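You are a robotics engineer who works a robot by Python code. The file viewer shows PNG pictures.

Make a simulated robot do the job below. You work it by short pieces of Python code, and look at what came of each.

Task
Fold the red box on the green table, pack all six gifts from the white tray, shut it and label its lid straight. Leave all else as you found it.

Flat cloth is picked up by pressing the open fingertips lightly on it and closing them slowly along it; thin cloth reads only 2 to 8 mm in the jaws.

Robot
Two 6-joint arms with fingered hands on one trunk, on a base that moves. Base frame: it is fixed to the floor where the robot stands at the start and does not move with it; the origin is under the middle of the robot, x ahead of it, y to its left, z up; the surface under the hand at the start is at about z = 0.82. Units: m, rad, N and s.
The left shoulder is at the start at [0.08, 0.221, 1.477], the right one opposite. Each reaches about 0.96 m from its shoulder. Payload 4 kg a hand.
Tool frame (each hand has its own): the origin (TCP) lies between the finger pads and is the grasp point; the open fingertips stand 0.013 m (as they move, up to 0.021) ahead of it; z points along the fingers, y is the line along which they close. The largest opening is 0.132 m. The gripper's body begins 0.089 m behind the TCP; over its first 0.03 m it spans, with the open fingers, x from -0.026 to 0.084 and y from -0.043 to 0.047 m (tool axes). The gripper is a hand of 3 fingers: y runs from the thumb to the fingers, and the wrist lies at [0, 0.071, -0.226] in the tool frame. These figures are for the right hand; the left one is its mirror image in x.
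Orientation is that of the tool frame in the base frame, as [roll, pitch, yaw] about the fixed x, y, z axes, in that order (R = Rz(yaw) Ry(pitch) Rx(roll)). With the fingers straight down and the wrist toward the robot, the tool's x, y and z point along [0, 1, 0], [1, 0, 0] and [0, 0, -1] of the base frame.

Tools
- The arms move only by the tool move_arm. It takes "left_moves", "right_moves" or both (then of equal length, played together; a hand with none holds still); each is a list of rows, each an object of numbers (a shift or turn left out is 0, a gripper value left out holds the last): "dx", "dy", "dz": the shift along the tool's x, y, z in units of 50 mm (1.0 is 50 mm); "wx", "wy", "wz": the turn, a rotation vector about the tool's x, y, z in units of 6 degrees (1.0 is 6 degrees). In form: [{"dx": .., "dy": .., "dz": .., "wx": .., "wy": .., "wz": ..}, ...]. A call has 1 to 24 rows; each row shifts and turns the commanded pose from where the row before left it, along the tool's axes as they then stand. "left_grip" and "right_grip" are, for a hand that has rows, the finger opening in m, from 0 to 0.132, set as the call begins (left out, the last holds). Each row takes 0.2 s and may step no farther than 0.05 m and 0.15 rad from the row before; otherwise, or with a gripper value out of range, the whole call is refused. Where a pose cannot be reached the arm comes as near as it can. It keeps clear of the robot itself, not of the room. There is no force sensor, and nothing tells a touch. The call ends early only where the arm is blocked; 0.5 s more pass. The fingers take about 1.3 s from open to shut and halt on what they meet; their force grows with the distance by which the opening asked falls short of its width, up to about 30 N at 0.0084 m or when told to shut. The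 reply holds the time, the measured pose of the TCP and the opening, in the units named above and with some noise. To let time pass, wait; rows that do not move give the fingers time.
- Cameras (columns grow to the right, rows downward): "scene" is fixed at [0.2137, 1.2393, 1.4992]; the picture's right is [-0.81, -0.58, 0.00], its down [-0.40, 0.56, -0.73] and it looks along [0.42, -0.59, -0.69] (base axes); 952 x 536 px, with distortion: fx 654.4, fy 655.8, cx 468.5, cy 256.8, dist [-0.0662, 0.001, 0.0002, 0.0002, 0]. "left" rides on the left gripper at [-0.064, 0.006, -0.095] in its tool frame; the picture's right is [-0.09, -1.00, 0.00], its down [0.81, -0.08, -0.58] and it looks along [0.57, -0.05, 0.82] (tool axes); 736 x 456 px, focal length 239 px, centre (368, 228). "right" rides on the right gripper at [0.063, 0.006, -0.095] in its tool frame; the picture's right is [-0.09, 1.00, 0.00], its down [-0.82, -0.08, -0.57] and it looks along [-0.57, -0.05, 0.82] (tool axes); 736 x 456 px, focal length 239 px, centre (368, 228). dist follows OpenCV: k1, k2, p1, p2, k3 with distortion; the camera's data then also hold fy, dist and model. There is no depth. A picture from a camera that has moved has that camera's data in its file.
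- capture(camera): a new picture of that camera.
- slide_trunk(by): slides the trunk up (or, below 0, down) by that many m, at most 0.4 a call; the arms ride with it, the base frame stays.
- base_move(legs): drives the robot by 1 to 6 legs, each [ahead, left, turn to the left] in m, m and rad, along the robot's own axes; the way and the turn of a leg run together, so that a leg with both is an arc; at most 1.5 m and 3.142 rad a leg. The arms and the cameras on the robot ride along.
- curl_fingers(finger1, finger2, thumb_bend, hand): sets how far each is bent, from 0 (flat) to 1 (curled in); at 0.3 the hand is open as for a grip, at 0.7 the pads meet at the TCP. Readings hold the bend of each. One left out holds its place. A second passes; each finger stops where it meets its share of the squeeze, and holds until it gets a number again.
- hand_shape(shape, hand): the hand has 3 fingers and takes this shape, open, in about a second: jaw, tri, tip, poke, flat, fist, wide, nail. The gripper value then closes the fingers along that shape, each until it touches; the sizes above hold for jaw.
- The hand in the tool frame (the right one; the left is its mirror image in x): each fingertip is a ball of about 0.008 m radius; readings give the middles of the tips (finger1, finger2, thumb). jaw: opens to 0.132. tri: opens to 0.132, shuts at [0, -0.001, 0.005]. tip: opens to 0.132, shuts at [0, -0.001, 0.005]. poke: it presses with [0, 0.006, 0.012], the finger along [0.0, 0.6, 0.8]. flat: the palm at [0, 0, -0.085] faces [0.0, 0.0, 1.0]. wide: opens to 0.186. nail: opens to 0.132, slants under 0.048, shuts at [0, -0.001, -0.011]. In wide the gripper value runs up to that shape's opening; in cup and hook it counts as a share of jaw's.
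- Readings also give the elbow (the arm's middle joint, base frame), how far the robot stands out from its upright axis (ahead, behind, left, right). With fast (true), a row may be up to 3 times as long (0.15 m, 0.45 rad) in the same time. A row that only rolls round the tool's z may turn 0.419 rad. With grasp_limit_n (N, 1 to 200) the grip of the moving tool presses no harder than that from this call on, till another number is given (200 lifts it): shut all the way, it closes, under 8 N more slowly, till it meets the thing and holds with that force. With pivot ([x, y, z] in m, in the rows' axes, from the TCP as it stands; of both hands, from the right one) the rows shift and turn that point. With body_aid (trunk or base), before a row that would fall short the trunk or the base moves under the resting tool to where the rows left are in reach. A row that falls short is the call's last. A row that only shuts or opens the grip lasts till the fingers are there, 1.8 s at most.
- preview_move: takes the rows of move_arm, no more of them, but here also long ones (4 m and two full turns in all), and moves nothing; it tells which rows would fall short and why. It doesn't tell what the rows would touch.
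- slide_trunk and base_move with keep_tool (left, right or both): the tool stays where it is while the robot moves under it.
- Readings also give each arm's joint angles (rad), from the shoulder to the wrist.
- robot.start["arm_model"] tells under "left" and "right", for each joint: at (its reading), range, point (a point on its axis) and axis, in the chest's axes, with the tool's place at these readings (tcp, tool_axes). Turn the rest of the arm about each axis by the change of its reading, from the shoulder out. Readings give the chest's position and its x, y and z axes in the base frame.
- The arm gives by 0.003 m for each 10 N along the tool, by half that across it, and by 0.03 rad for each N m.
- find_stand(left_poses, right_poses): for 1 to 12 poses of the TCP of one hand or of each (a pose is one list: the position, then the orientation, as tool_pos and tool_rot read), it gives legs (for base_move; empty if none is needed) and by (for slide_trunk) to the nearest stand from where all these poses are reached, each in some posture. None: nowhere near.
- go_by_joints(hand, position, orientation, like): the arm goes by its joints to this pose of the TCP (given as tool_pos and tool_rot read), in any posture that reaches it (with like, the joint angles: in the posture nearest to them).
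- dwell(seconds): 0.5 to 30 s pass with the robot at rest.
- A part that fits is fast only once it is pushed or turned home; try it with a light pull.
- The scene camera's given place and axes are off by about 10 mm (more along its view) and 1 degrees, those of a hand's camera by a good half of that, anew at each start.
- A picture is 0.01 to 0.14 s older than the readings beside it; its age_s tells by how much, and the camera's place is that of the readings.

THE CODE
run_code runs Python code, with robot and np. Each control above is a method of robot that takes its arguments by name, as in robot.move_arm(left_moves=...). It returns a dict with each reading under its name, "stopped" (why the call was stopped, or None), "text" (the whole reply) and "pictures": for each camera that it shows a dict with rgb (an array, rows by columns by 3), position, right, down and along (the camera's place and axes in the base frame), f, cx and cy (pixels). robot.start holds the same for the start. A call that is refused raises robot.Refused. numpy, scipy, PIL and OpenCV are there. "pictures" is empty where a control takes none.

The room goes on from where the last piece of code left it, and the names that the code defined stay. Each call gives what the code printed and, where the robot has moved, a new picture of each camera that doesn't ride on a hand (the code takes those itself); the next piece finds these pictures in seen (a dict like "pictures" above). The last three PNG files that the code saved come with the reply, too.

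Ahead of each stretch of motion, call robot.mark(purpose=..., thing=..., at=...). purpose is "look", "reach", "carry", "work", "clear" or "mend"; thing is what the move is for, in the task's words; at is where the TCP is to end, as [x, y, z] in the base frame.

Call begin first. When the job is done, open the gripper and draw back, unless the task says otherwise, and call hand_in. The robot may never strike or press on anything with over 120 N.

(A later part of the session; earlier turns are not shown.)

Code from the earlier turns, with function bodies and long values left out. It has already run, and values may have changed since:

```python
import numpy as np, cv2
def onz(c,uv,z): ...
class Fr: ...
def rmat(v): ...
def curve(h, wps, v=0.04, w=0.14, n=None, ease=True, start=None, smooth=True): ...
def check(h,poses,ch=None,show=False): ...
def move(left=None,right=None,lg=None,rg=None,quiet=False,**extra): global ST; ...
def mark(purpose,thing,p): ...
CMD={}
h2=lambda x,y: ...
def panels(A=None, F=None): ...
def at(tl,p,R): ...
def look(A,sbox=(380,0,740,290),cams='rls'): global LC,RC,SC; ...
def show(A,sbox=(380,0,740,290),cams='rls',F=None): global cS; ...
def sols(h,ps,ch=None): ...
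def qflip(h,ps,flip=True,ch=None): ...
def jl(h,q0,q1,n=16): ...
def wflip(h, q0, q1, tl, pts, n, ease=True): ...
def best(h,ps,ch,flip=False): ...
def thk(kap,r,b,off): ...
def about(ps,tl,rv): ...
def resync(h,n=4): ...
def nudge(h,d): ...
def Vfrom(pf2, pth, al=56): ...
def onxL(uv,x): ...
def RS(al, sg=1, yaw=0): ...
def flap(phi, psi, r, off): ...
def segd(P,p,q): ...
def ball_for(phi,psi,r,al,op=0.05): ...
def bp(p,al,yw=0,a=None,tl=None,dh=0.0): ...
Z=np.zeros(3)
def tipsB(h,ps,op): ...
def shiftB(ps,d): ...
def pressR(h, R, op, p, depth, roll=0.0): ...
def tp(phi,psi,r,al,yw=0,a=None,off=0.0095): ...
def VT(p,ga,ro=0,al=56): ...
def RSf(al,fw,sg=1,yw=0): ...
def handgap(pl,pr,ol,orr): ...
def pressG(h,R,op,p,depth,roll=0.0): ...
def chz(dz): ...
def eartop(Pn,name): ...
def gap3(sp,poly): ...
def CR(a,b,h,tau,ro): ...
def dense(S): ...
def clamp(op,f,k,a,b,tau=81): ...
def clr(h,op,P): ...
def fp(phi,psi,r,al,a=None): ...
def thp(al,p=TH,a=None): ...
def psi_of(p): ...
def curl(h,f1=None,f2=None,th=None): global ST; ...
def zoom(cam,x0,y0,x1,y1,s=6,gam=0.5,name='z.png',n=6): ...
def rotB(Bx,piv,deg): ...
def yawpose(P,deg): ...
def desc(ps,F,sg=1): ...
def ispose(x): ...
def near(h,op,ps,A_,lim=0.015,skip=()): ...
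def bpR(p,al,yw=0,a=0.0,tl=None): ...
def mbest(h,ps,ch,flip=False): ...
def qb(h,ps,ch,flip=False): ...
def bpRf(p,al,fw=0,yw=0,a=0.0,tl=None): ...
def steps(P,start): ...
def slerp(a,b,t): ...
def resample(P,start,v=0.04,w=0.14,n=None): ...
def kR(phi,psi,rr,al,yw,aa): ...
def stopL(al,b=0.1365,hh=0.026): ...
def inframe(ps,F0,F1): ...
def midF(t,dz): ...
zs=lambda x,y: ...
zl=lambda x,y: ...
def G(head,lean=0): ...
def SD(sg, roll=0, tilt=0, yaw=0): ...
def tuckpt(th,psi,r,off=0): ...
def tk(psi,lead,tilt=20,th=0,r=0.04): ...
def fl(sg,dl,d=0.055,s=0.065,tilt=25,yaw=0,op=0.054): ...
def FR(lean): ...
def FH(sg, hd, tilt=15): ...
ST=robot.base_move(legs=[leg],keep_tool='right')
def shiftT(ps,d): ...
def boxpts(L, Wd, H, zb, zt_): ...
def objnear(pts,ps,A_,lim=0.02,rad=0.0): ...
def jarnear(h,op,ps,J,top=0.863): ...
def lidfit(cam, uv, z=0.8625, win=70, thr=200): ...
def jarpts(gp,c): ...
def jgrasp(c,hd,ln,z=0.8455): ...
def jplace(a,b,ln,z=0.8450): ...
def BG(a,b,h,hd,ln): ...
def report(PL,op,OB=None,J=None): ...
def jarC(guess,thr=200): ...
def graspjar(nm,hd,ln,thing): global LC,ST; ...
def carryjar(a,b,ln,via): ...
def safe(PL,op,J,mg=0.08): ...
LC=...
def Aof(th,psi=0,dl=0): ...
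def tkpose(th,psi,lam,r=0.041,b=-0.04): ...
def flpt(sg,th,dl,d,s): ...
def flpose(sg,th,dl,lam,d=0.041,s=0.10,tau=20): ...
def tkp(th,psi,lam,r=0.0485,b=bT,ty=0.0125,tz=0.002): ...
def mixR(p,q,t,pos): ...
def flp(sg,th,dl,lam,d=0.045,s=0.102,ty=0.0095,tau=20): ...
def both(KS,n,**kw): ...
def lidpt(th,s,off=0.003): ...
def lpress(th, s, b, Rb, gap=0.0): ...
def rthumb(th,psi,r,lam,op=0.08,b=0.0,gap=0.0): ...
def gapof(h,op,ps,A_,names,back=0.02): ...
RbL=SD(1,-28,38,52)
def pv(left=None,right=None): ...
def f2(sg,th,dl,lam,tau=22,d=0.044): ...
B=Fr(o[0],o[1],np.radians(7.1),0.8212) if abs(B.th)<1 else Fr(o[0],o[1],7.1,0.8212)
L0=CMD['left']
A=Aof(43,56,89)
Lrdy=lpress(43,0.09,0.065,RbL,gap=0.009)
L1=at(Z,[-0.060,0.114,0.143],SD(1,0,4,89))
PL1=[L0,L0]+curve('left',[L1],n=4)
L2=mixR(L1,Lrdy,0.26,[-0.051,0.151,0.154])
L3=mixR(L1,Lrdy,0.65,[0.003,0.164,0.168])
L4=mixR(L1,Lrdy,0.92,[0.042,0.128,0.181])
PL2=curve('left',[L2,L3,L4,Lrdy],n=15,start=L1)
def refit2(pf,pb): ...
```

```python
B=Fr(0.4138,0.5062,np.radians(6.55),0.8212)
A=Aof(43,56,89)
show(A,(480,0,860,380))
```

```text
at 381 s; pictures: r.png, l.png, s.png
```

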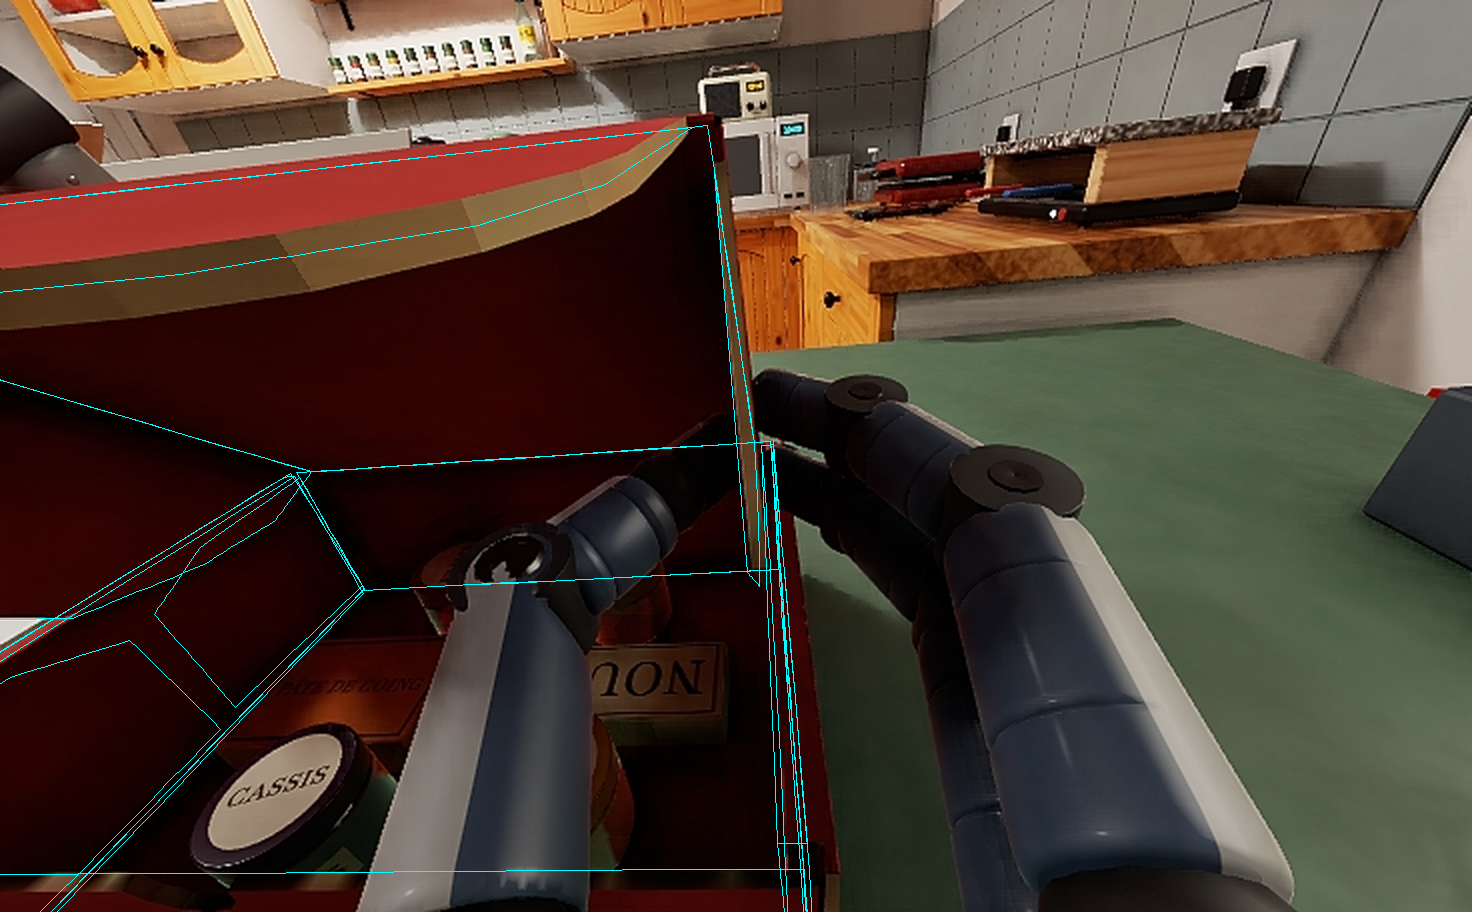

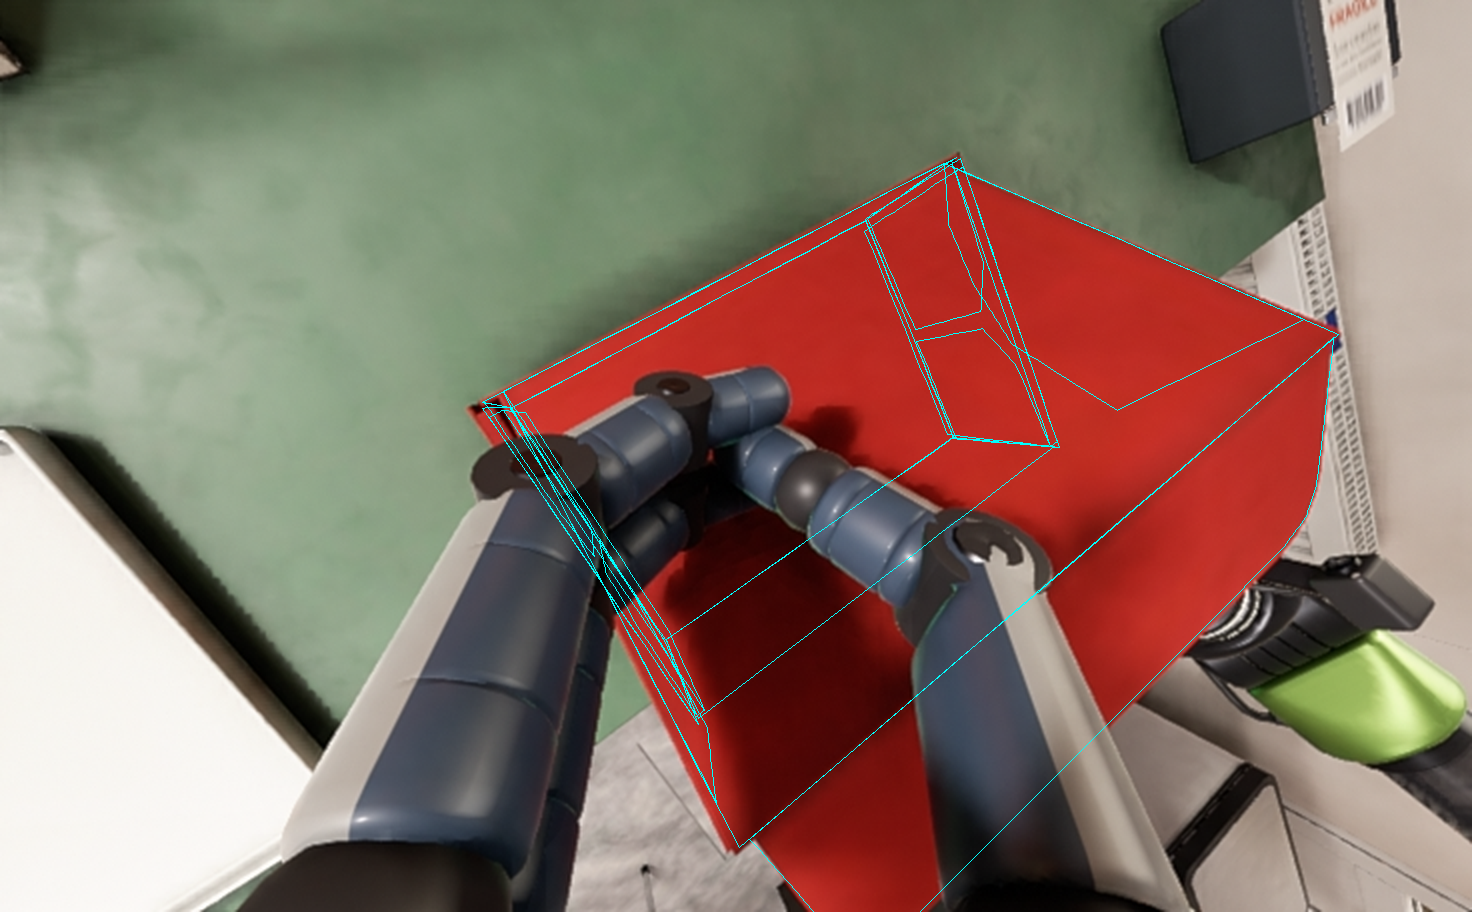

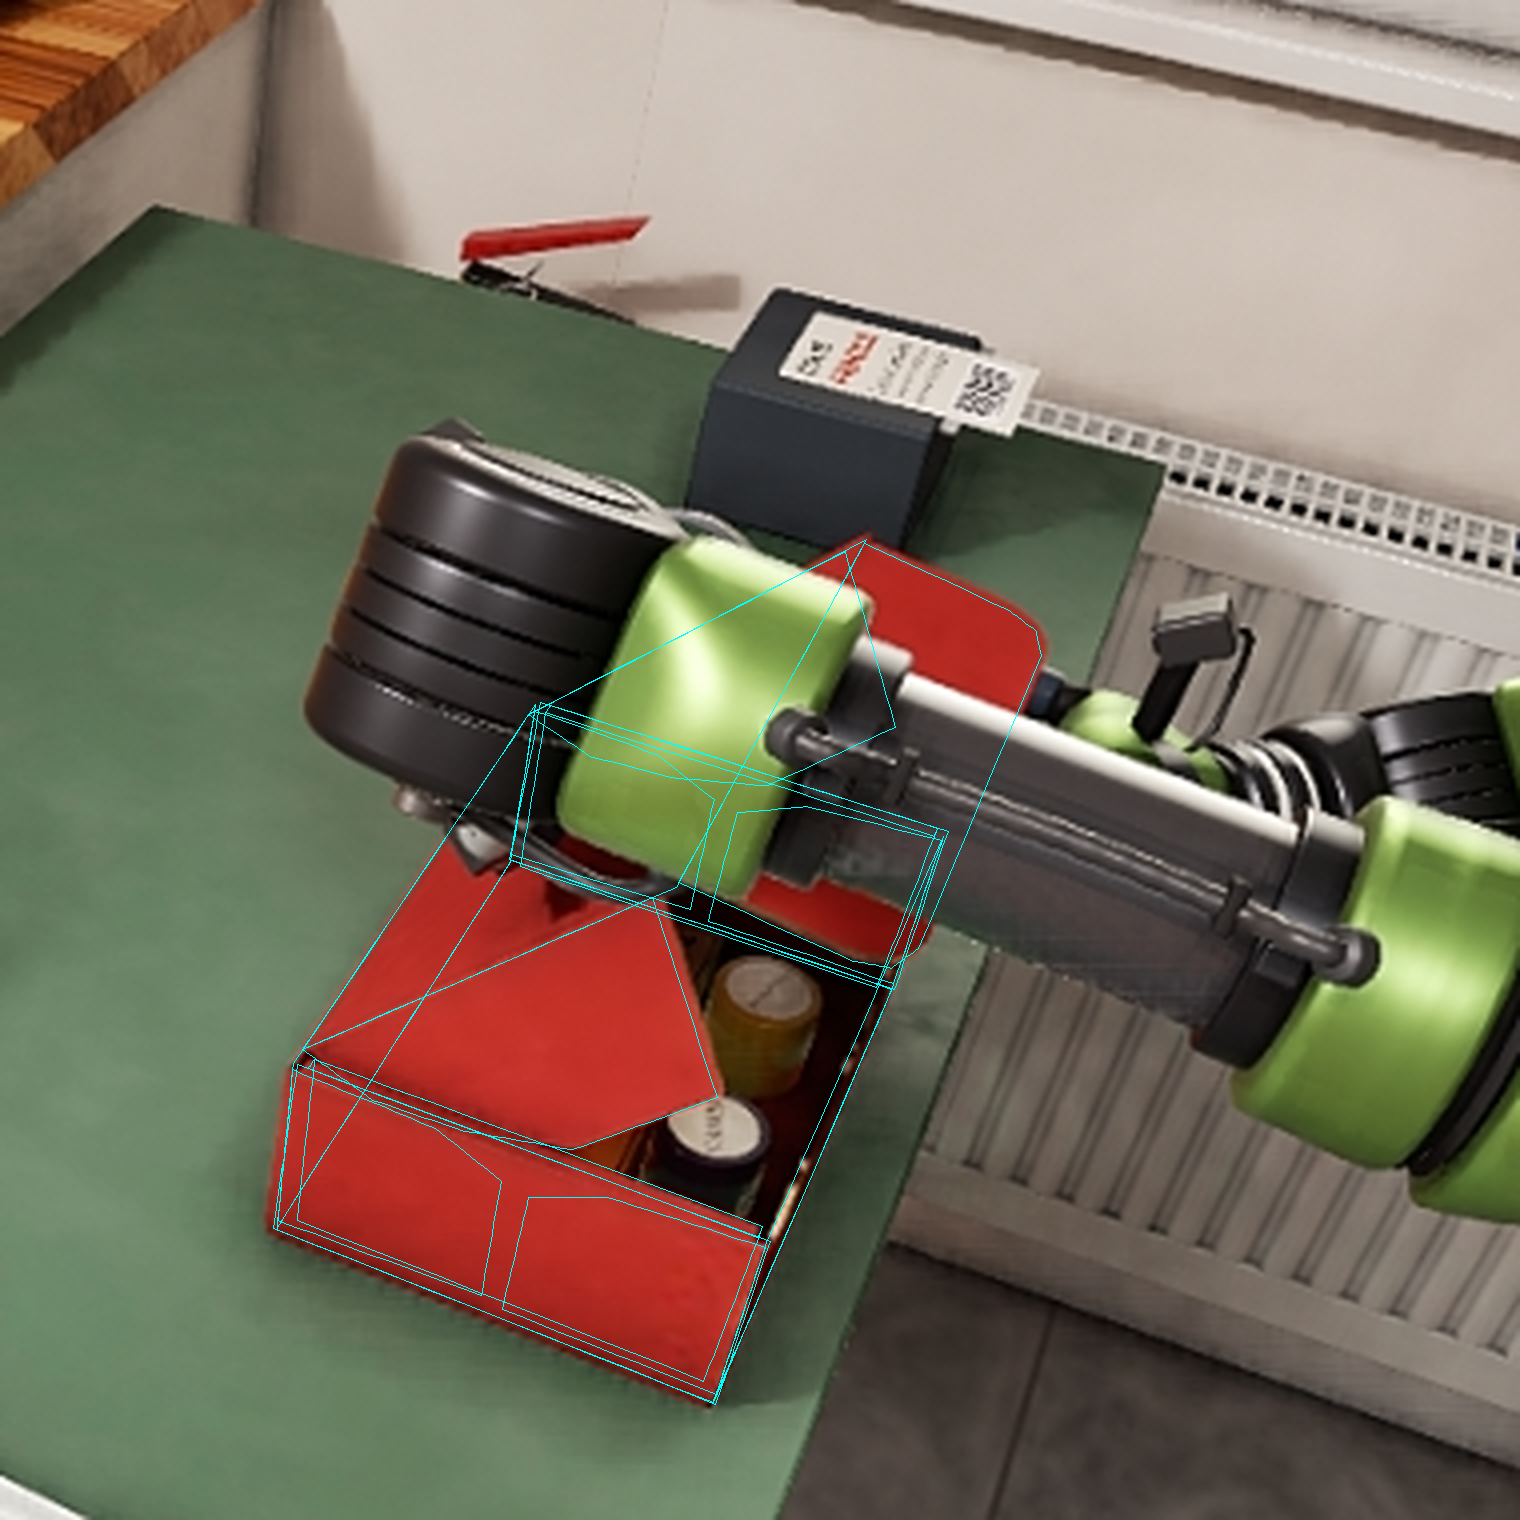

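```python
B=Fr(0.4134,0.5056,np.radians(6.6),0.8212)
print(np.round(ST['left_fingertips'],4))
TIPL=np.array(ST['left_fingertips'])
Lp=lpress(45.5,0.09,0.063,RbL)
print(np.round(B.l(Lp[0]),4),np.round(B.l(CMD['left'][0]),4))
A=Aof(44.5,56,89)
R0=CMD['right']; print(np.round(B.l(R0[0]),4))
R1=at(Z,[-0.072,-0.106,0.128],SD(-1,0,2,90))
Rrdy=at(np.array([0,-0.049,0.003]),[-0.126,0,0.172],FR(65))
R2=mixR(R1,Rrdy,0.22,[-0.112,-0.09,0.145]); R3=mixR(R1,Rrdy,0.62,[-0.130,-0.05,0.187])
PR=[R0,R0]+curve('right',[R1,R2,R3,Rrdy],n=20)
for q in PR: print(np.round(B.l(q[0]),3),near('right',0.08,q,A,0.016),round(handgap(Lp,q,0.0,0.08),3))
print(steps(PR,R0)); print(pv(right=PR)); check('right',PR,show=True)
```

```text
[[-0.0116 -0.0004  0.0028]
 [ 0.0125 -0.0026  0.0033]
 [ 0.0011  0.0008  0.    ]]
[0.0357 0.0643 0.1613] [0.0411 0.0643 0.1711]
[-0.0151 -0.1168  0.1247]
[-0.015 -0.117  0.125] [] 0.116
[-0.015 -0.117  0.125] [] 0.116
[-0.029 -0.115  0.125] [] 0.119
[-0.055 -0.11   0.126] [] 0.125
[-0.078 -0.104  0.129] [] 0.133
[-0.092 -0.1    0.133] [] 0.14
[-0.102 -0.096  0.138] [] 0.146
[-0.11  -0.091  0.143] [] 0.151
[-0.115 -0.087  0.149] [] 0.153
[-0.12  -0.082  0.155] ['tuck:f1@0 12'] 0.155
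[-0.123 -0.076  0.161] ['tuck:f1@0 13'] 0.156
[-0.127 -0.07   0.168] ['tuck:f2@0 16'] 0.157
[-0.129 -0.064  0.174] [] 0.157
[-0.13  -0.057  0.181] [] 0.156
[-0.13  -0.051  0.187] [] 0.148
[-0.129 -0.044  0.192] [] 0.14
[-0.127 -0.037  0.197] [] 0.131
[-0.124 -0.029  0.202] [] 0.122
[-0.121 -0.021  0.207] [] 0.112
[-0.116 -0.013  0.211] [] 0.102
[-0.111 -0.004  0.216] [] 0.091
[-0.108  0.     0.218] [] 0.085
(array([0.   , 0.   , 0.014, 0.027, 0.023, 0.015, 0.013, 0.01 , 0.009, 0.009, 0.009, 0.01 , 0.009, 0.009, 0.009, 0.009, 0.009, 0.009, 0.01 , 0.01 , 0.011,
       0.006]), array([0.  , 0.  , 0.02, 0.05, 0.06, 0.1 , 0.1 , 0.1 , 0.1 , 0.1 , 0.1 , 0.1 , 0.1 , 0.1 , 0.1 , 0.1 , 0.1 , 0.1 , 0.1 , 0.1 , 0.1 , 0.05]))
["right hand would fall short: row 11, 12, 13, 14, 15, 16 (row 11: the arm can't take that pose from this posture; short by 0.009 m and 0.087 rad; another posture of the arm reaches the last pose; with body_aid the robot looks for a place from which the rows are in reach)"]
[-0.015 -0.117  0.125] [-0.12 -0.34  1.25  2.38 -0.9  -1.05]
[-0.015 -0.117  0.125] [-0.12 -0.34  1.25  2.38 -0.9  -1.05]
[-0.029 -0.115  0.125] [-0.15 -0.38  1.3   2.41 -0.86 -1.05]
[-0.055 -0.11   0.126] [-0.24 -0.46  1.4   2.48 -0.76 -1.06]
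[-0.078 -0.104  0.129] [-0.35 -0.54  1.49  2.56 -0.64 -1.1 ]
[-0.092 -0.1    0.133] [-0.41 -0.59  1.57  2.54 -0.53 -1.13]
[-0.102 -0.096  0.138] [-0.47 -0.63  1.64  2.52 -0.42 -1.16]
[-0.11  -0.091  0.143] [-0.54 -0.66  1.71  2.49 -0.29 -1.16]
[-0.115 -0.087  0.149] [-0.6  -0.68  1.78  2.36 -0.17 -1.07]
[-0.12  -0.082  0.155] [-0.67 -0.7   1.84  1.6  -0.05 -0.33]
[-0.123 -0.076  0.161] [-0.75 -0.72  1.9   2.96  0.12 -1.73]
[-0.127 -0.07   0.168] [-0.82 -0.72  1.96  2.8   0.27 -1.59]
[-0.129 -0.064  0.174] [-0.88 -0.72  2.01  2.77  0.41 -1.59]
[-0.13  -0.057  0.181] [-0.92 -0.71  2.06  2.77  0.56 -1.63]
[-0.13  -0.051  0.187] [-0.96 -0.68  2.1   2.78  0.7  -1.68]
[-0.129 -0.044  0.192] [-0.99 -0.66  2.13  2.79  0.84 -1.74]
[-0.127 -0.037  0.197] [-1.01 -0.62  2.15  2.8   0.98 -1.8 ]
[-0.124 -0.029  0.202] [-1.03 -0.57  2.16  2.8   1.12 -1.86]
[-0.121 -0.021  0.207] [-1.04 -0.52  2.17  2.8   1.25 -1.93]
[-0.116 -0.013  0.211] [-1.05 -0.47  2.17  2.79  1.38 -1.99]
[-0.111 -0.004  0.216] [-1.06 -0.41  2.15  2.77  1.5  -2.06]
[-0.108  0.     0.218] [-1.06 -0.38  2.14  2.76  1.55 -2.09]
right 22 rows; margins [ 0.48  0.48  0.46  0.38  0.3   0.32  0.34  0.37  0.47  0.45 -0.1   0.06  0.09  0.09  0.08  0.07  0.06  0.06  0.07  0.08  0.09  0.1 ] max dq 1.39 end q [-1.06 -0.38  2.14  2.76  1.55 -2.09]
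at 381 s; pictures: scene
```

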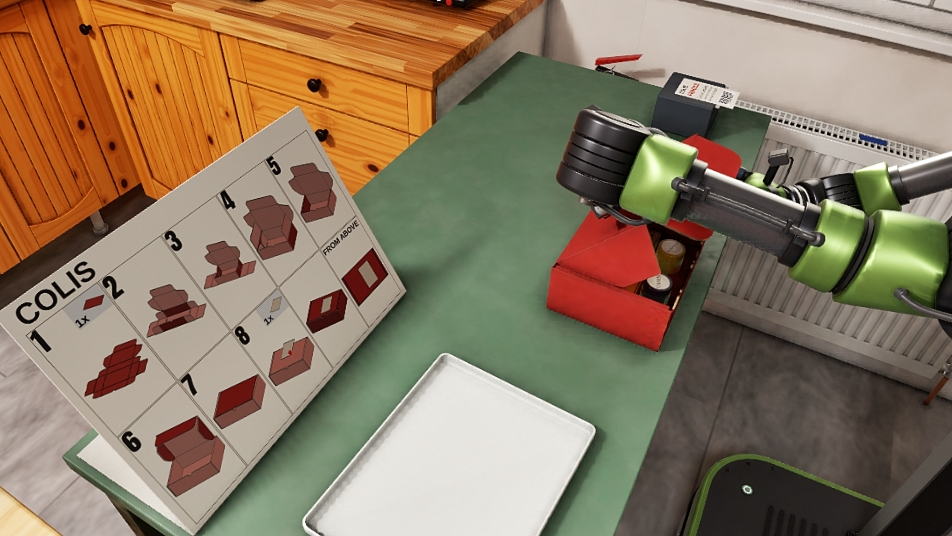

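```python
def yawed(p,deg):
    return (p[0],rmat(np.array([0,0,np.radians(deg)]))@p[1])
R1=at(Z,[-0.068,-0.113,0.130],SD(-1,0,4,88))
for y2,y3,b2,b3 in [(10,10,-0.105,-0.07),(14,16,-0.105,-0.07),(18,20,-0.10,-0.06)]:
    R2=yawed(mixR(R1,Rrdy,0.22,[-0.108,b2,0.145]),y2); R3=yawed(mixR(R1,Rrdy,0.62,[-0.127,b3,0.187]),y3)
    PR=[R0,R0]+curve('right',[R1,R2,R3,Rrdy],n=20)
    print([near('right',0.08,q,A,0.012) for q in PR])
    print(pv(right=PR)); check('right',PR,show=(y2==14))
```

```text
[[], [], [], [], [], [], [], [], [], [], [], [], [], [], [], [], [], [], [], [], [], []]
['every row is in reach']
right 22 rows; margins [0.48 0.48 0.5  0.54 0.6  0.57 0.54 0.52 0.5  0.47 0.44 0.42 0.4  0.39 0.4  0.41 0.38 0.36 0.36 0.37 0.4  0.42] max dq 0.26 end q [-1.06 -0.38  2.14 -0.38 -1.55  1.05]
[[], [], [], [], [], [], [], [], [], [], [], [], [], [], [], [], [], [], [], [], [], []]
["right hand would fall short: row 9 (row 9: the arm would meet the robot's body; short by 0.007 m and 0.087 rad; another posture of the arm reaches the last pose; with body_aid the robot looks for a place from which the rows are in reach)"]
[-0.015 -0.117  0.125] [-0.12 -0.34  1.25  2.38 -0.9  -1.05]
[-0.015 -0.117  0.125] [-0.12 -0.34  1.25  2.38 -0.9  -1.05]
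[-0.029 -0.116  0.126] [-0.13 -0.39  1.32  2.36 -0.86 -1.01]
[-0.058 -0.114  0.129] [-0.17 -0.49  1.45  2.32 -0.77 -0.91]
[-0.076 -0.112  0.132] [-0.12 -0.55  1.54  2.13 -0.77 -0.77]
[-0.087 -0.11   0.135] [-0.01 -0.58  1.59  1.9  -0.86 -0.66]
[-0.095 -0.109  0.138] [ 0.1  -0.6   1.64  1.7  -0.96 -0.59]
[-0.102 -0.107  0.141] [ 0.2  -0.62  1.69  1.54 -1.06 -0.55]
[-0.108 -0.105  0.145] [ 0.26 -0.62  1.74  1.4  -1.16 -0.53]
[-0.112 -0.103  0.149] [ 0.25 -0.65  1.8   1.31 -1.13 -0.51]
[-0.117 -0.099  0.156] [ 0.19 -0.68  1.87  1.22 -1.08 -0.48]
[-0.121 -0.094  0.163] [ 0.11 -0.71  1.94  1.12 -1.01 -0.42]
[-0.124 -0.087  0.17 ] [ 0.01 -0.73  2.    1.   -0.94 -0.33]
[-0.126 -0.081  0.177] [-0.11 -0.74  2.06  0.85 -0.87 -0.2 ]
[-0.127 -0.074  0.184] [-0.24 -0.75  2.11  0.67 -0.83 -0.03]
[-0.127 -0.066  0.19 ] [-0.41 -0.74  2.16  0.42 -0.81  0.23]
[-0.125 -0.057  0.195] [-0.6  -0.71  2.19  0.14 -0.86  0.57]
[-0.123 -0.047  0.201] [-0.76 -0.67  2.21 -0.07 -0.99  0.81]
[-0.12  -0.035  0.206] [-0.89 -0.6   2.22 -0.2  -1.15  0.95]
[-0.116 -0.021  0.211] [-0.97 -0.52  2.2  -0.29 -1.32  1.02]
[-0.111 -0.007  0.215] [-1.04 -0.42  2.17 -0.35 -1.48  1.04]
[-0.108  0.     0.218] [-1.06 -0.38  2.14 -0.38 -1.55  1.05]
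right 22 rows; margins [0.48 0.48 0.5  0.55 0.6  0.57 0.55 0.54 0.53 0.5  0.47 0.45 0.42 0.41 0.41 0.41 0.37 0.35 0.35 0.37 0.4  0.42] max dq 0.34 end q [-1.06 -0.38  2.14 -0.38 -1.55  1.05]
[[], [], [], [], [], [], [], [], [], [], ['tuck:f1@0 7'], ['tuck:f1@0 6'], ['tuck:f2@0 5'], ['tuck:f2@0 9'], [], [], [], [], [], [], [], []]
["right hand would fall short: row 8, 9, 10 (row 8: the arm would meet the robot's body; short by 0.003 m and 0.052 rad; another posture of the arm reaches the last pose; with body_aid the robot looks for a place from which the rows are in reach)"]
right 22 rows; margins [0.48 0.48 0.5  0.55 0.6  0.58 0.56 0.56 0.55 0.53 0.5  0.47 0.45 0.43 0.43 0.41 0.38 0.35 0.35 0.37 0.4  0.42] max dq 0.35 end q [-1.06 -0.38  2.14 -0.38 -1.55  1.05]
at 381 s; pictures: scene
```

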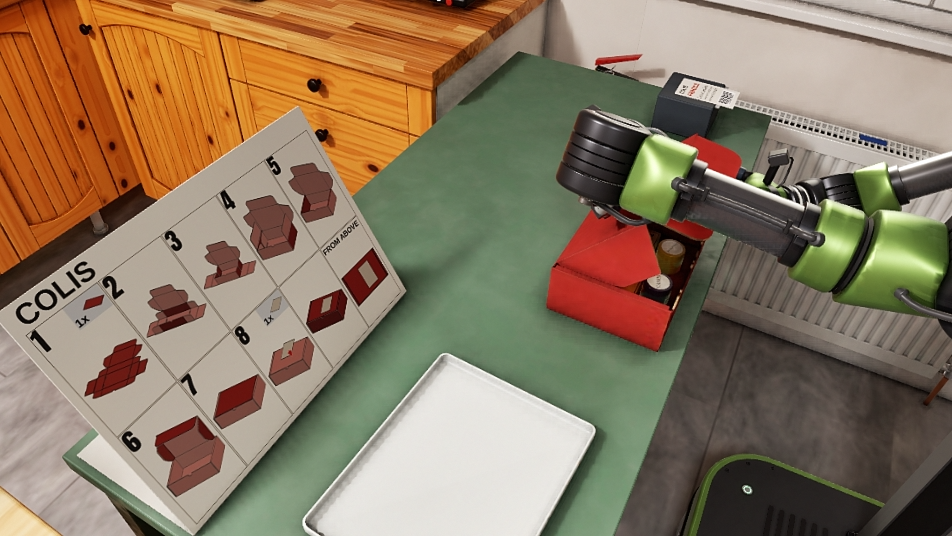

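```python
R2=yawed(mixR(R1,Rrdy,0.22,[-0.108,-0.105,0.145]),9); R3=yawed(mixR(R1,Rrdy,0.62,[-0.127,-0.07,0.187]),9)
PR=[R0,R0]+curve('right',[R1,R2,R3,Rrdy],n=18)
print(pv(right=PR)); check('right',PR); print(steps(PR,R0))
mark('work','lid of the red box',Lp[0])
r=move(left=curve('left',[Lp],n=3))
mark('reach','lid tuck of the red box',Rrdy[0])
r=move(right=PR,rg=0.08)
look(A,(480,0,860,380))
```

```text
['every row is in reach']
right 20 rows; margins [0.48 0.48 0.5  0.56 0.59 0.55 0.52 0.5  0.47 0.44 0.41 0.4  0.39 0.4  0.39 0.37 0.36 0.37 0.4  0.42] max dq 0.29 end q [-1.06 -0.38  2.14 -0.38 -1.55  1.05]
(array([0.   , 0.   , 0.015, 0.031, 0.018, 0.013, 0.01 , 0.008, 0.008, 0.01 , 0.01 , 0.011, 0.011, 0.01 , 0.011, 0.013, 0.014, 0.016, 0.017, 0.009]), array([0.  , 0.  , 0.04, 0.09, 0.09, 0.11, 0.11, 0.11, 0.11, 0.11, 0.11, 0.11, 0.11, 0.11, 0.11, 0.11, 0.11, 0.11, 0.11, 0.05]))
left tcp [0.0356 0.0642 0.1632] err [-0.1 -0.1  1.9] [-0.4 -0.5  0.4] open 0.0 wide q [-0.02  0.09  1.54  1.11 -1.74  1.  ]
   tips [[0.0454, 0.0582, 0.1665], [0.0251, 0.0652, 0.1552], [0.0352, 0.0653, 0.1624]]
right tcp [-0.0178 -0.1155  0.1299] err [-2.7  1.3  5.2] [ 0.  -0.6 -0. ] open 0.0003 wide q [-0.12 -0.35  1.25  2.39 -0.91 -1.06]
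   tips [[-0.0148, -0.1216, 0.1424], [-0.0119, -0.1221, 0.1187], [-0.0147, -0.1075, 0.1301]]
t 382.1 stopped None chest z 1.5344
left tcp [0.0357 0.0633 0.1611] err [-0.  -1.  -0.2] [-0.3 -0.4  0.4] open 0.0 wide q [-0.02  0.09  1.55  1.11 -1.74  0.99]
   tips [[0.0455, 0.0573, 0.1644], [0.0252, 0.0643, 0.1532], [0.0353, 0.0644, 0.1603]]
right tcp [-0.1109  0.0013  0.2177] err [-2.9  1.3  0. ] [-0.1  0.3  0.2] open 0.0795 wide q [-1.07 -0.39  2.15 -0.38 -1.55  1.06]
   tips [[-0.086, 0.0135, 0.2593], [-0.0857, -0.0116, 0.2586], [-0.128, 0.0015, 0.172]]
t 387.9 stopped None chest z 1.5341
at 388 s; pictures: scene, r.png, l.png, s.png
```

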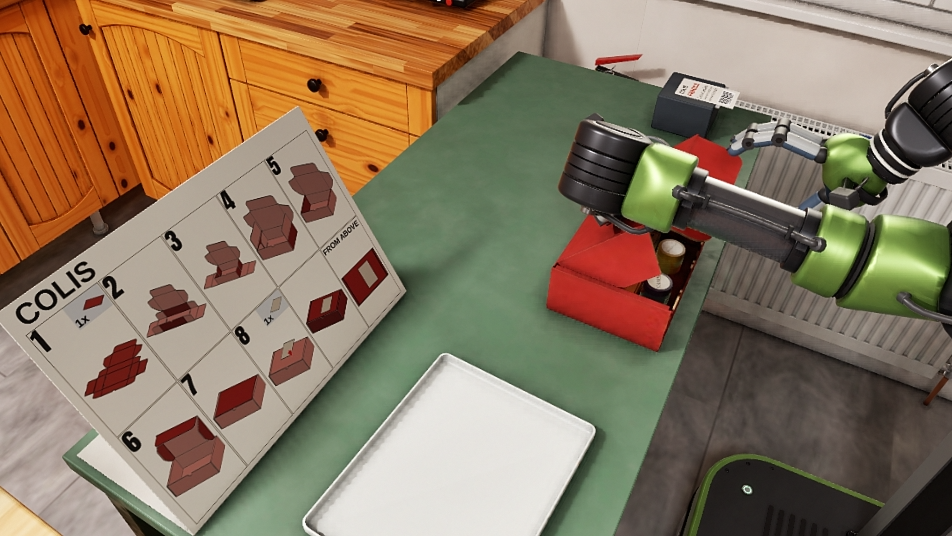

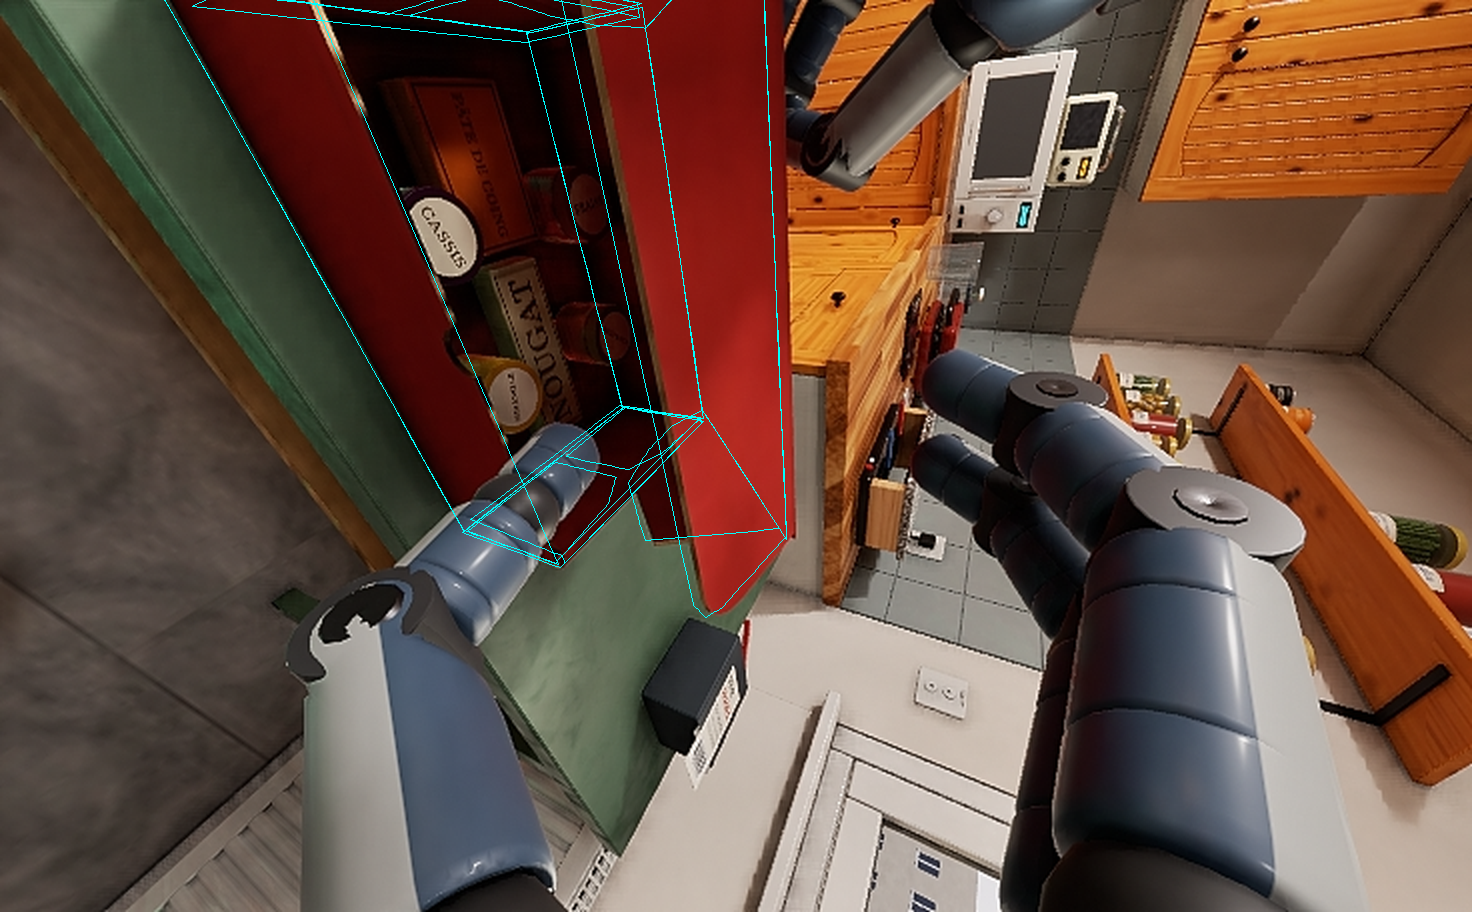

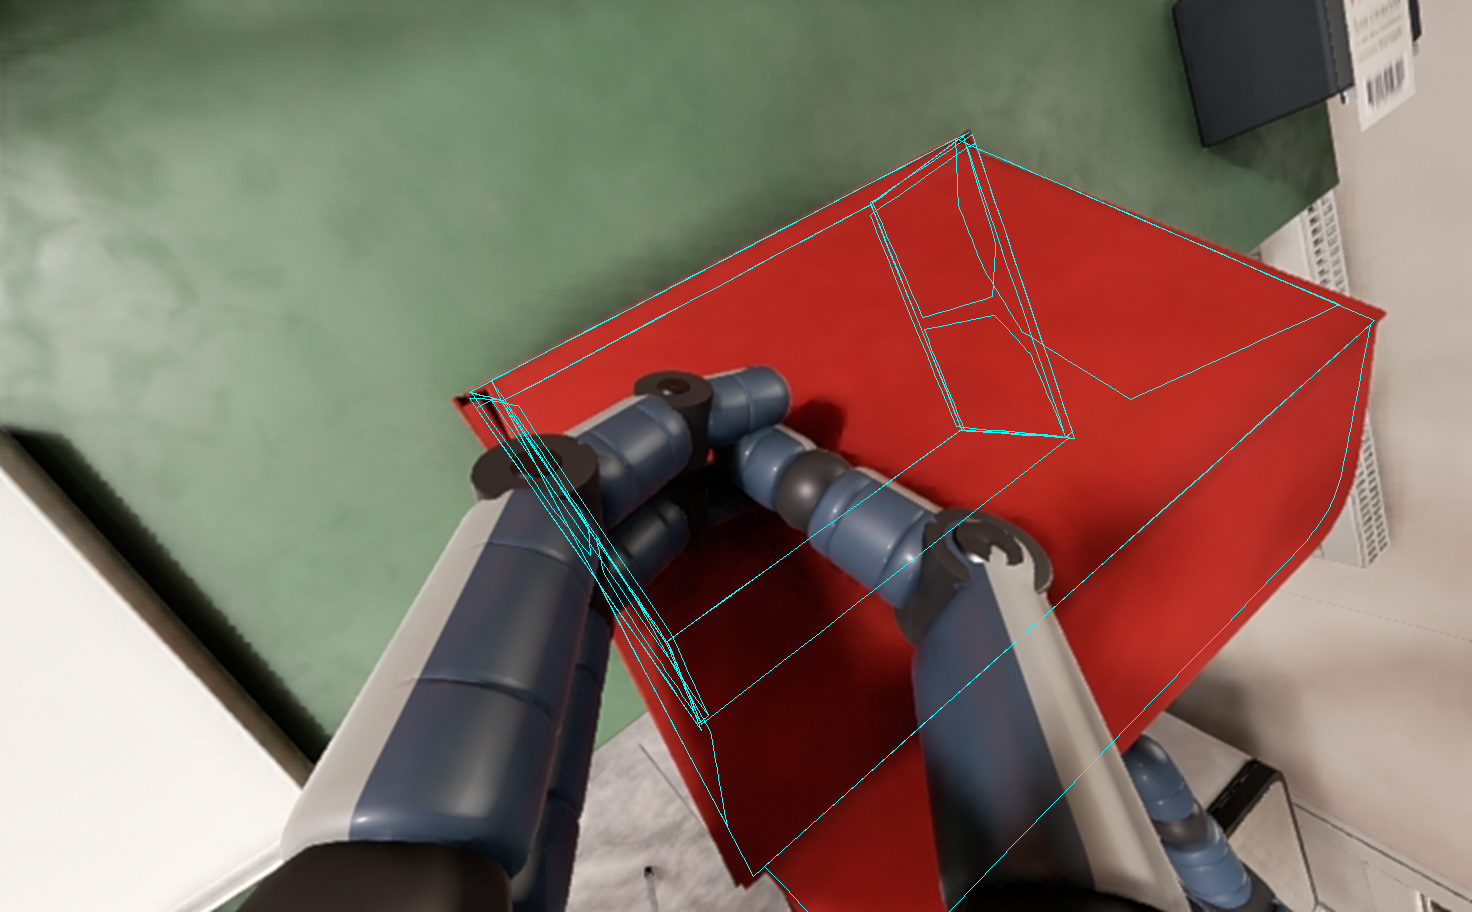

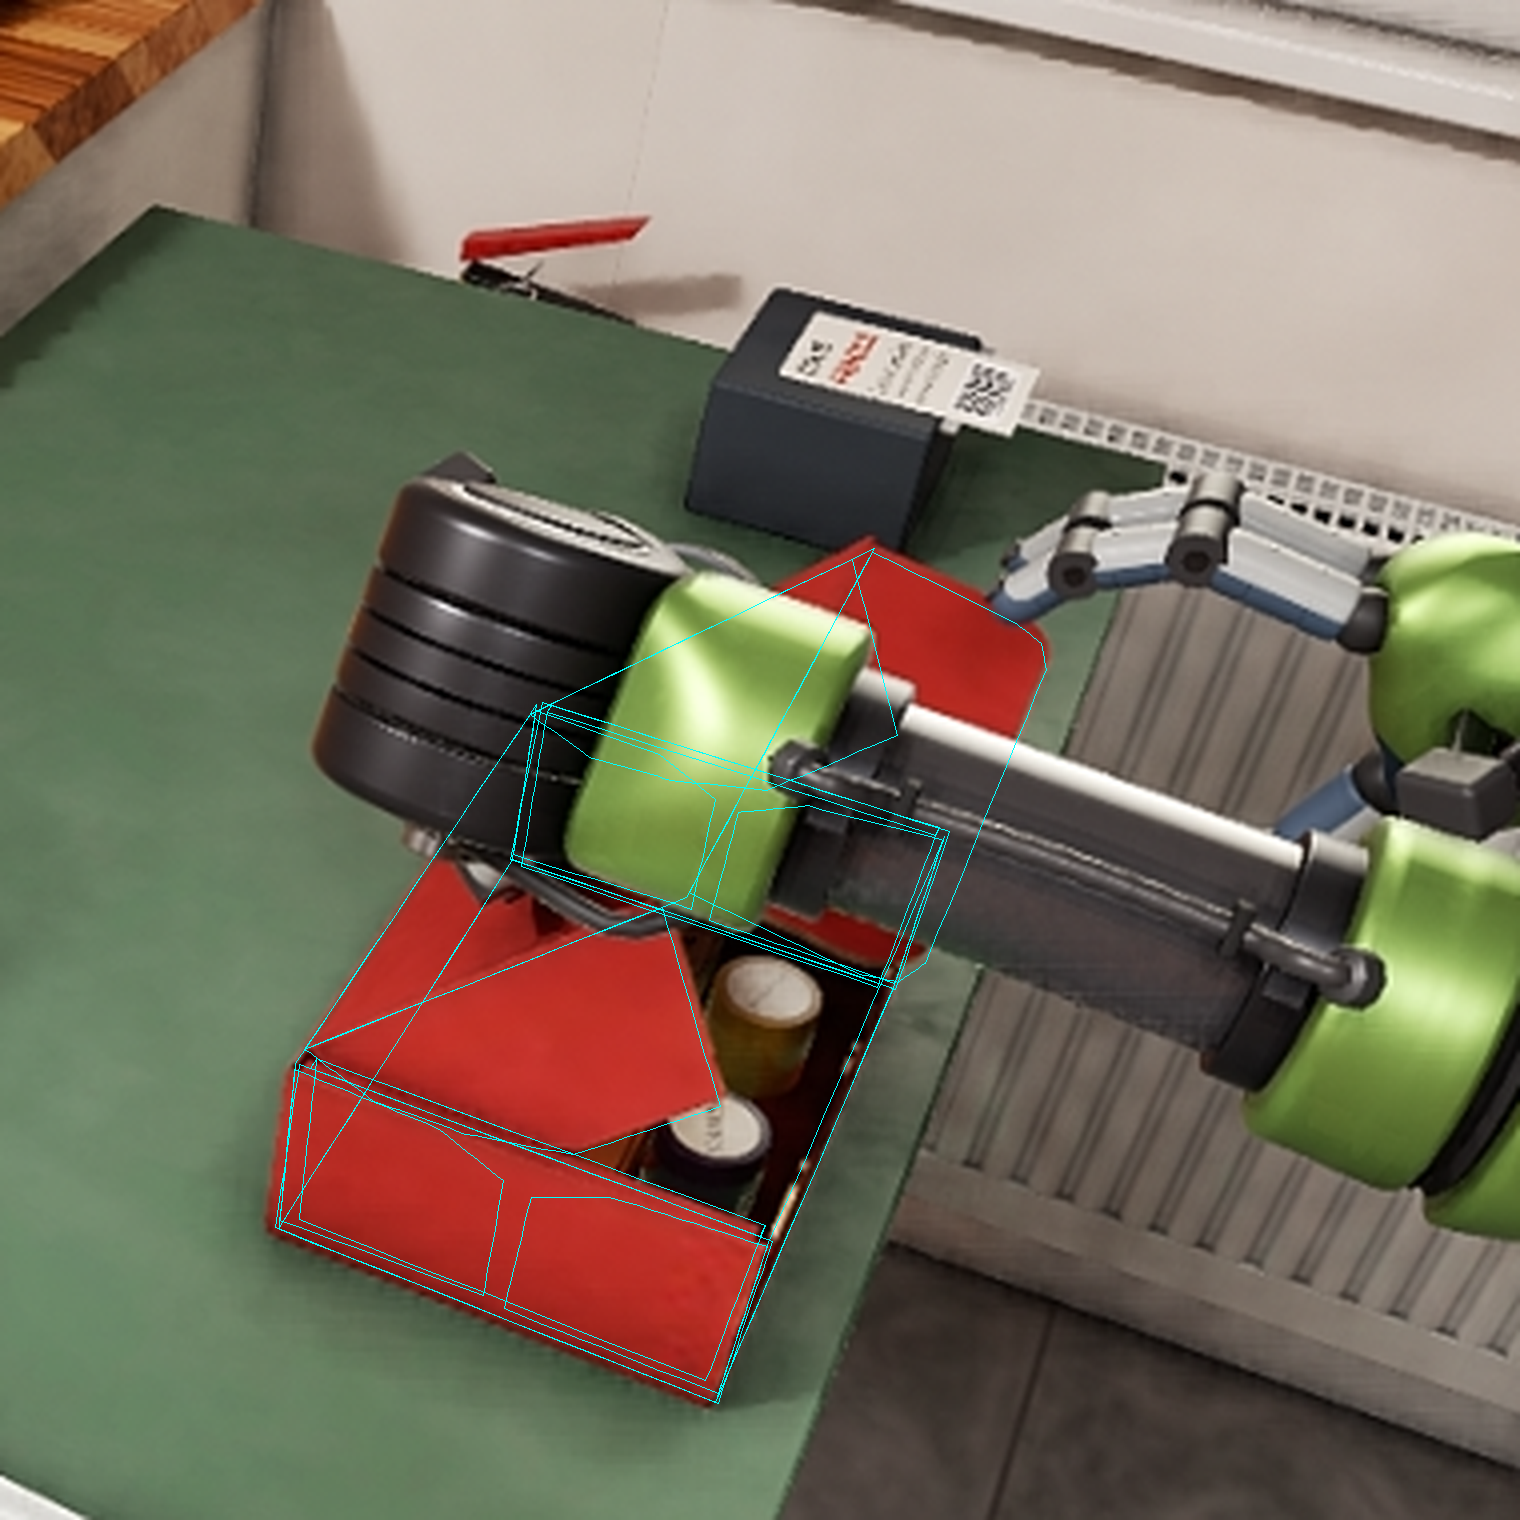

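```python
F2L=np.array([0.0125,-0.0026,0.0033])
THB=np.array(ST['right_fingertips'][2]); print(THB)
def lp(th,s=None,b=0.0645,off=0.0073,Rb=None):
    if s is None: s=0.093-0.008*np.radians(th-43.3)
    a,h=lidpt(th,s,off); return at(F2L,[a,b,h],RbL if Rb is None else Rb)
def rp(th,psi,r=None,lam=65,off=0.0085,b=0.0):
    if r is None: r=0.062-0.008*np.radians(th+psi-114)
    a,h=tuckpt(th,psi,r,off); return at(THB,[a,b,h],FR(lam))
print(np.round(B.l(lp(43.3)[0]),4),np.round(B.l(CMD['left'][0]),4))
ths=[45,48,51.5,54.5,57,58,58,58,58,58,58,58,58,58]
PL=[lp(t) for t in ths]
c=CMD['right']
PR=[c,c,at(THB,[-0.126,0,0.171],FR(65)),at(THB,[-0.123,0,0.168],FR(65)),at(THB,[-0.118,0,0.162],FR(65)),rp(58,56,0.062,off=0.014)]+[rp(58,p) for p in (60,68,77,86,94,101,107,111)]
for t,p,q,ps in zip(ths,PL,PR,[56]*6+[60,68,77,86,94,101,107,111]):
    A_=Aof(t,ps,89)
    print(np.round(B.l(q[0]+q[1]@THB),4),near('right',0.08,q,A_,0.015),near('left',0,p,A_,0.006),round(handgap(p,q,0,0.08),3))
print(steps(PR,c)); print(pv(left=PL,right=PR))
```

```text
[ 0.0004 -0.0486  0.0041]
[0.0359 0.0634 0.1609] [0.0357 0.0643 0.1613]
[-0.1248  0.0004  0.1719] [] ['lid:f2@0 -2'] 0.084
[-0.1248  0.0004  0.1719] ['tuck:th@0 14'] ['lid:f2@0 -3'] 0.083
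[-0.126  0.     0.171] ['tuck:th@0 13'] ['lid:f2@0 -3'] 0.082
[-0.123 -0.     0.168] ['tuck:th@0 13'] ['lid:f2@0 -3'] 0.078
[-0.118 -0.     0.162] ['tuck:th@0 12'] ['lid:f2@0 -4'] 0.072
[-0.1125  0.      0.1517] ['tuck:th@0 3'] ['lid:f2@0 -4'] 0.065
[-0.1084  0.      0.1428] ['tuck:th@0 -2'] ['lid:f2@0 -4'] 0.059
[-0.104  -0.      0.1355] ['tuck:th@0 -2'] ['lid:f2@0 -4'] 0.053
[-0.098   0.      0.1284] ['tuck:th@0 -2'] ['lid:f2@0 -4'] 0.046
[-0.091   0.      0.1224] ['tuck:th@0 -2'] ['lid:f2@0 -4'] 0.04
[-0.0843 -0.      0.1181] ['tuck:th@0 -2'] ['lid:f2@0 -4'] 0.035
[-0.0781 -0.      0.1152] ['tuck:th@0 -2'] ['lid:f2@0 -4'] 0.031
[-0.0726  0.      0.1133] ['tuck:th@0 -2'] ['lid:f2@0 -4'] 0.028
[-0.0689  0.      0.1124] ['tuck:th@0 -2'] ['lid:f2@0 -4'] 0.026
(array([0.   , 0.   , 0.002, 0.004, 0.008, 0.012, 0.01 , 0.008, 0.009, 0.009, 0.008, 0.007, 0.006, 0.004]), array([0., 0., 0., 0., 0., 0., 0., 0., 0., 0., 0., 0., 0., 0.]))
['every row is in reach']
at 388 s; pictures: scene
```

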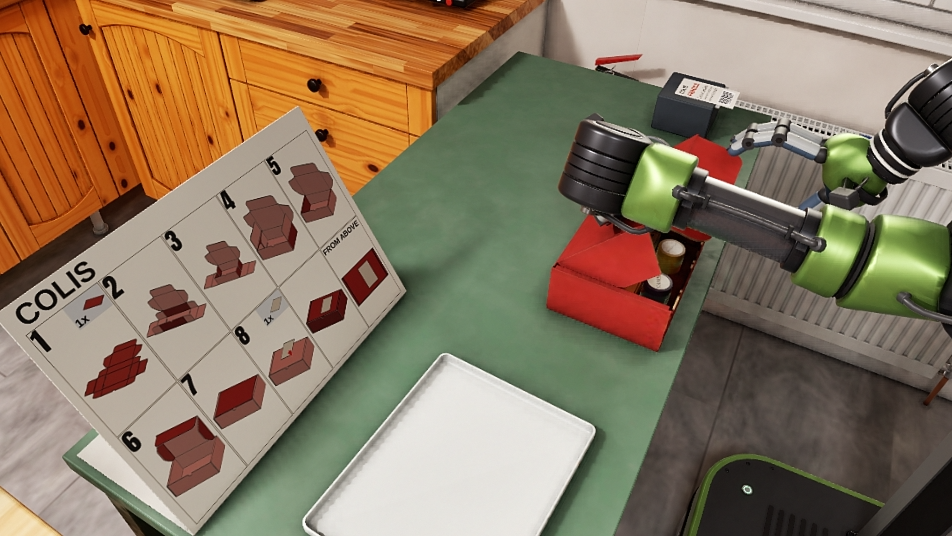

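```python
mark('work','lid and tuck of the red box',PR[-1][0])
r=move(left=PL[:10],right=PR[:10])
look(Aof(58,86,89),(480,0,860,380))
```

```text
left tcp [0.0211 0.0644 0.1432] err [0.1 1.  0.6] [-0.3 -0.4  0.4] open 0.0 wide q [-0.02  0.06  1.53  1.1  -1.72  0.95]
   tips [[0.0309, 0.0584, 0.1465], [0.0106, 0.0662, 0.136], [0.0207, 0.0654, 0.1424]]
right tcp [-0.0774  0.0007  0.1705] err [-3.2  1.1  2.4] [0.1 0.6 0.3] open 0.0796 wide q [-0.96 -0.34  1.97 -0.36 -1.39  0.99]
   tips [[-0.0524, 0.0129, 0.2121], [-0.0521, -0.0122, 0.2113], [-0.0947, 0.0011, 0.1249]]
t 390.5 stopped None chest z 1.5346
at 390 s; pictures: scene, r.png, l.png, s.png
```

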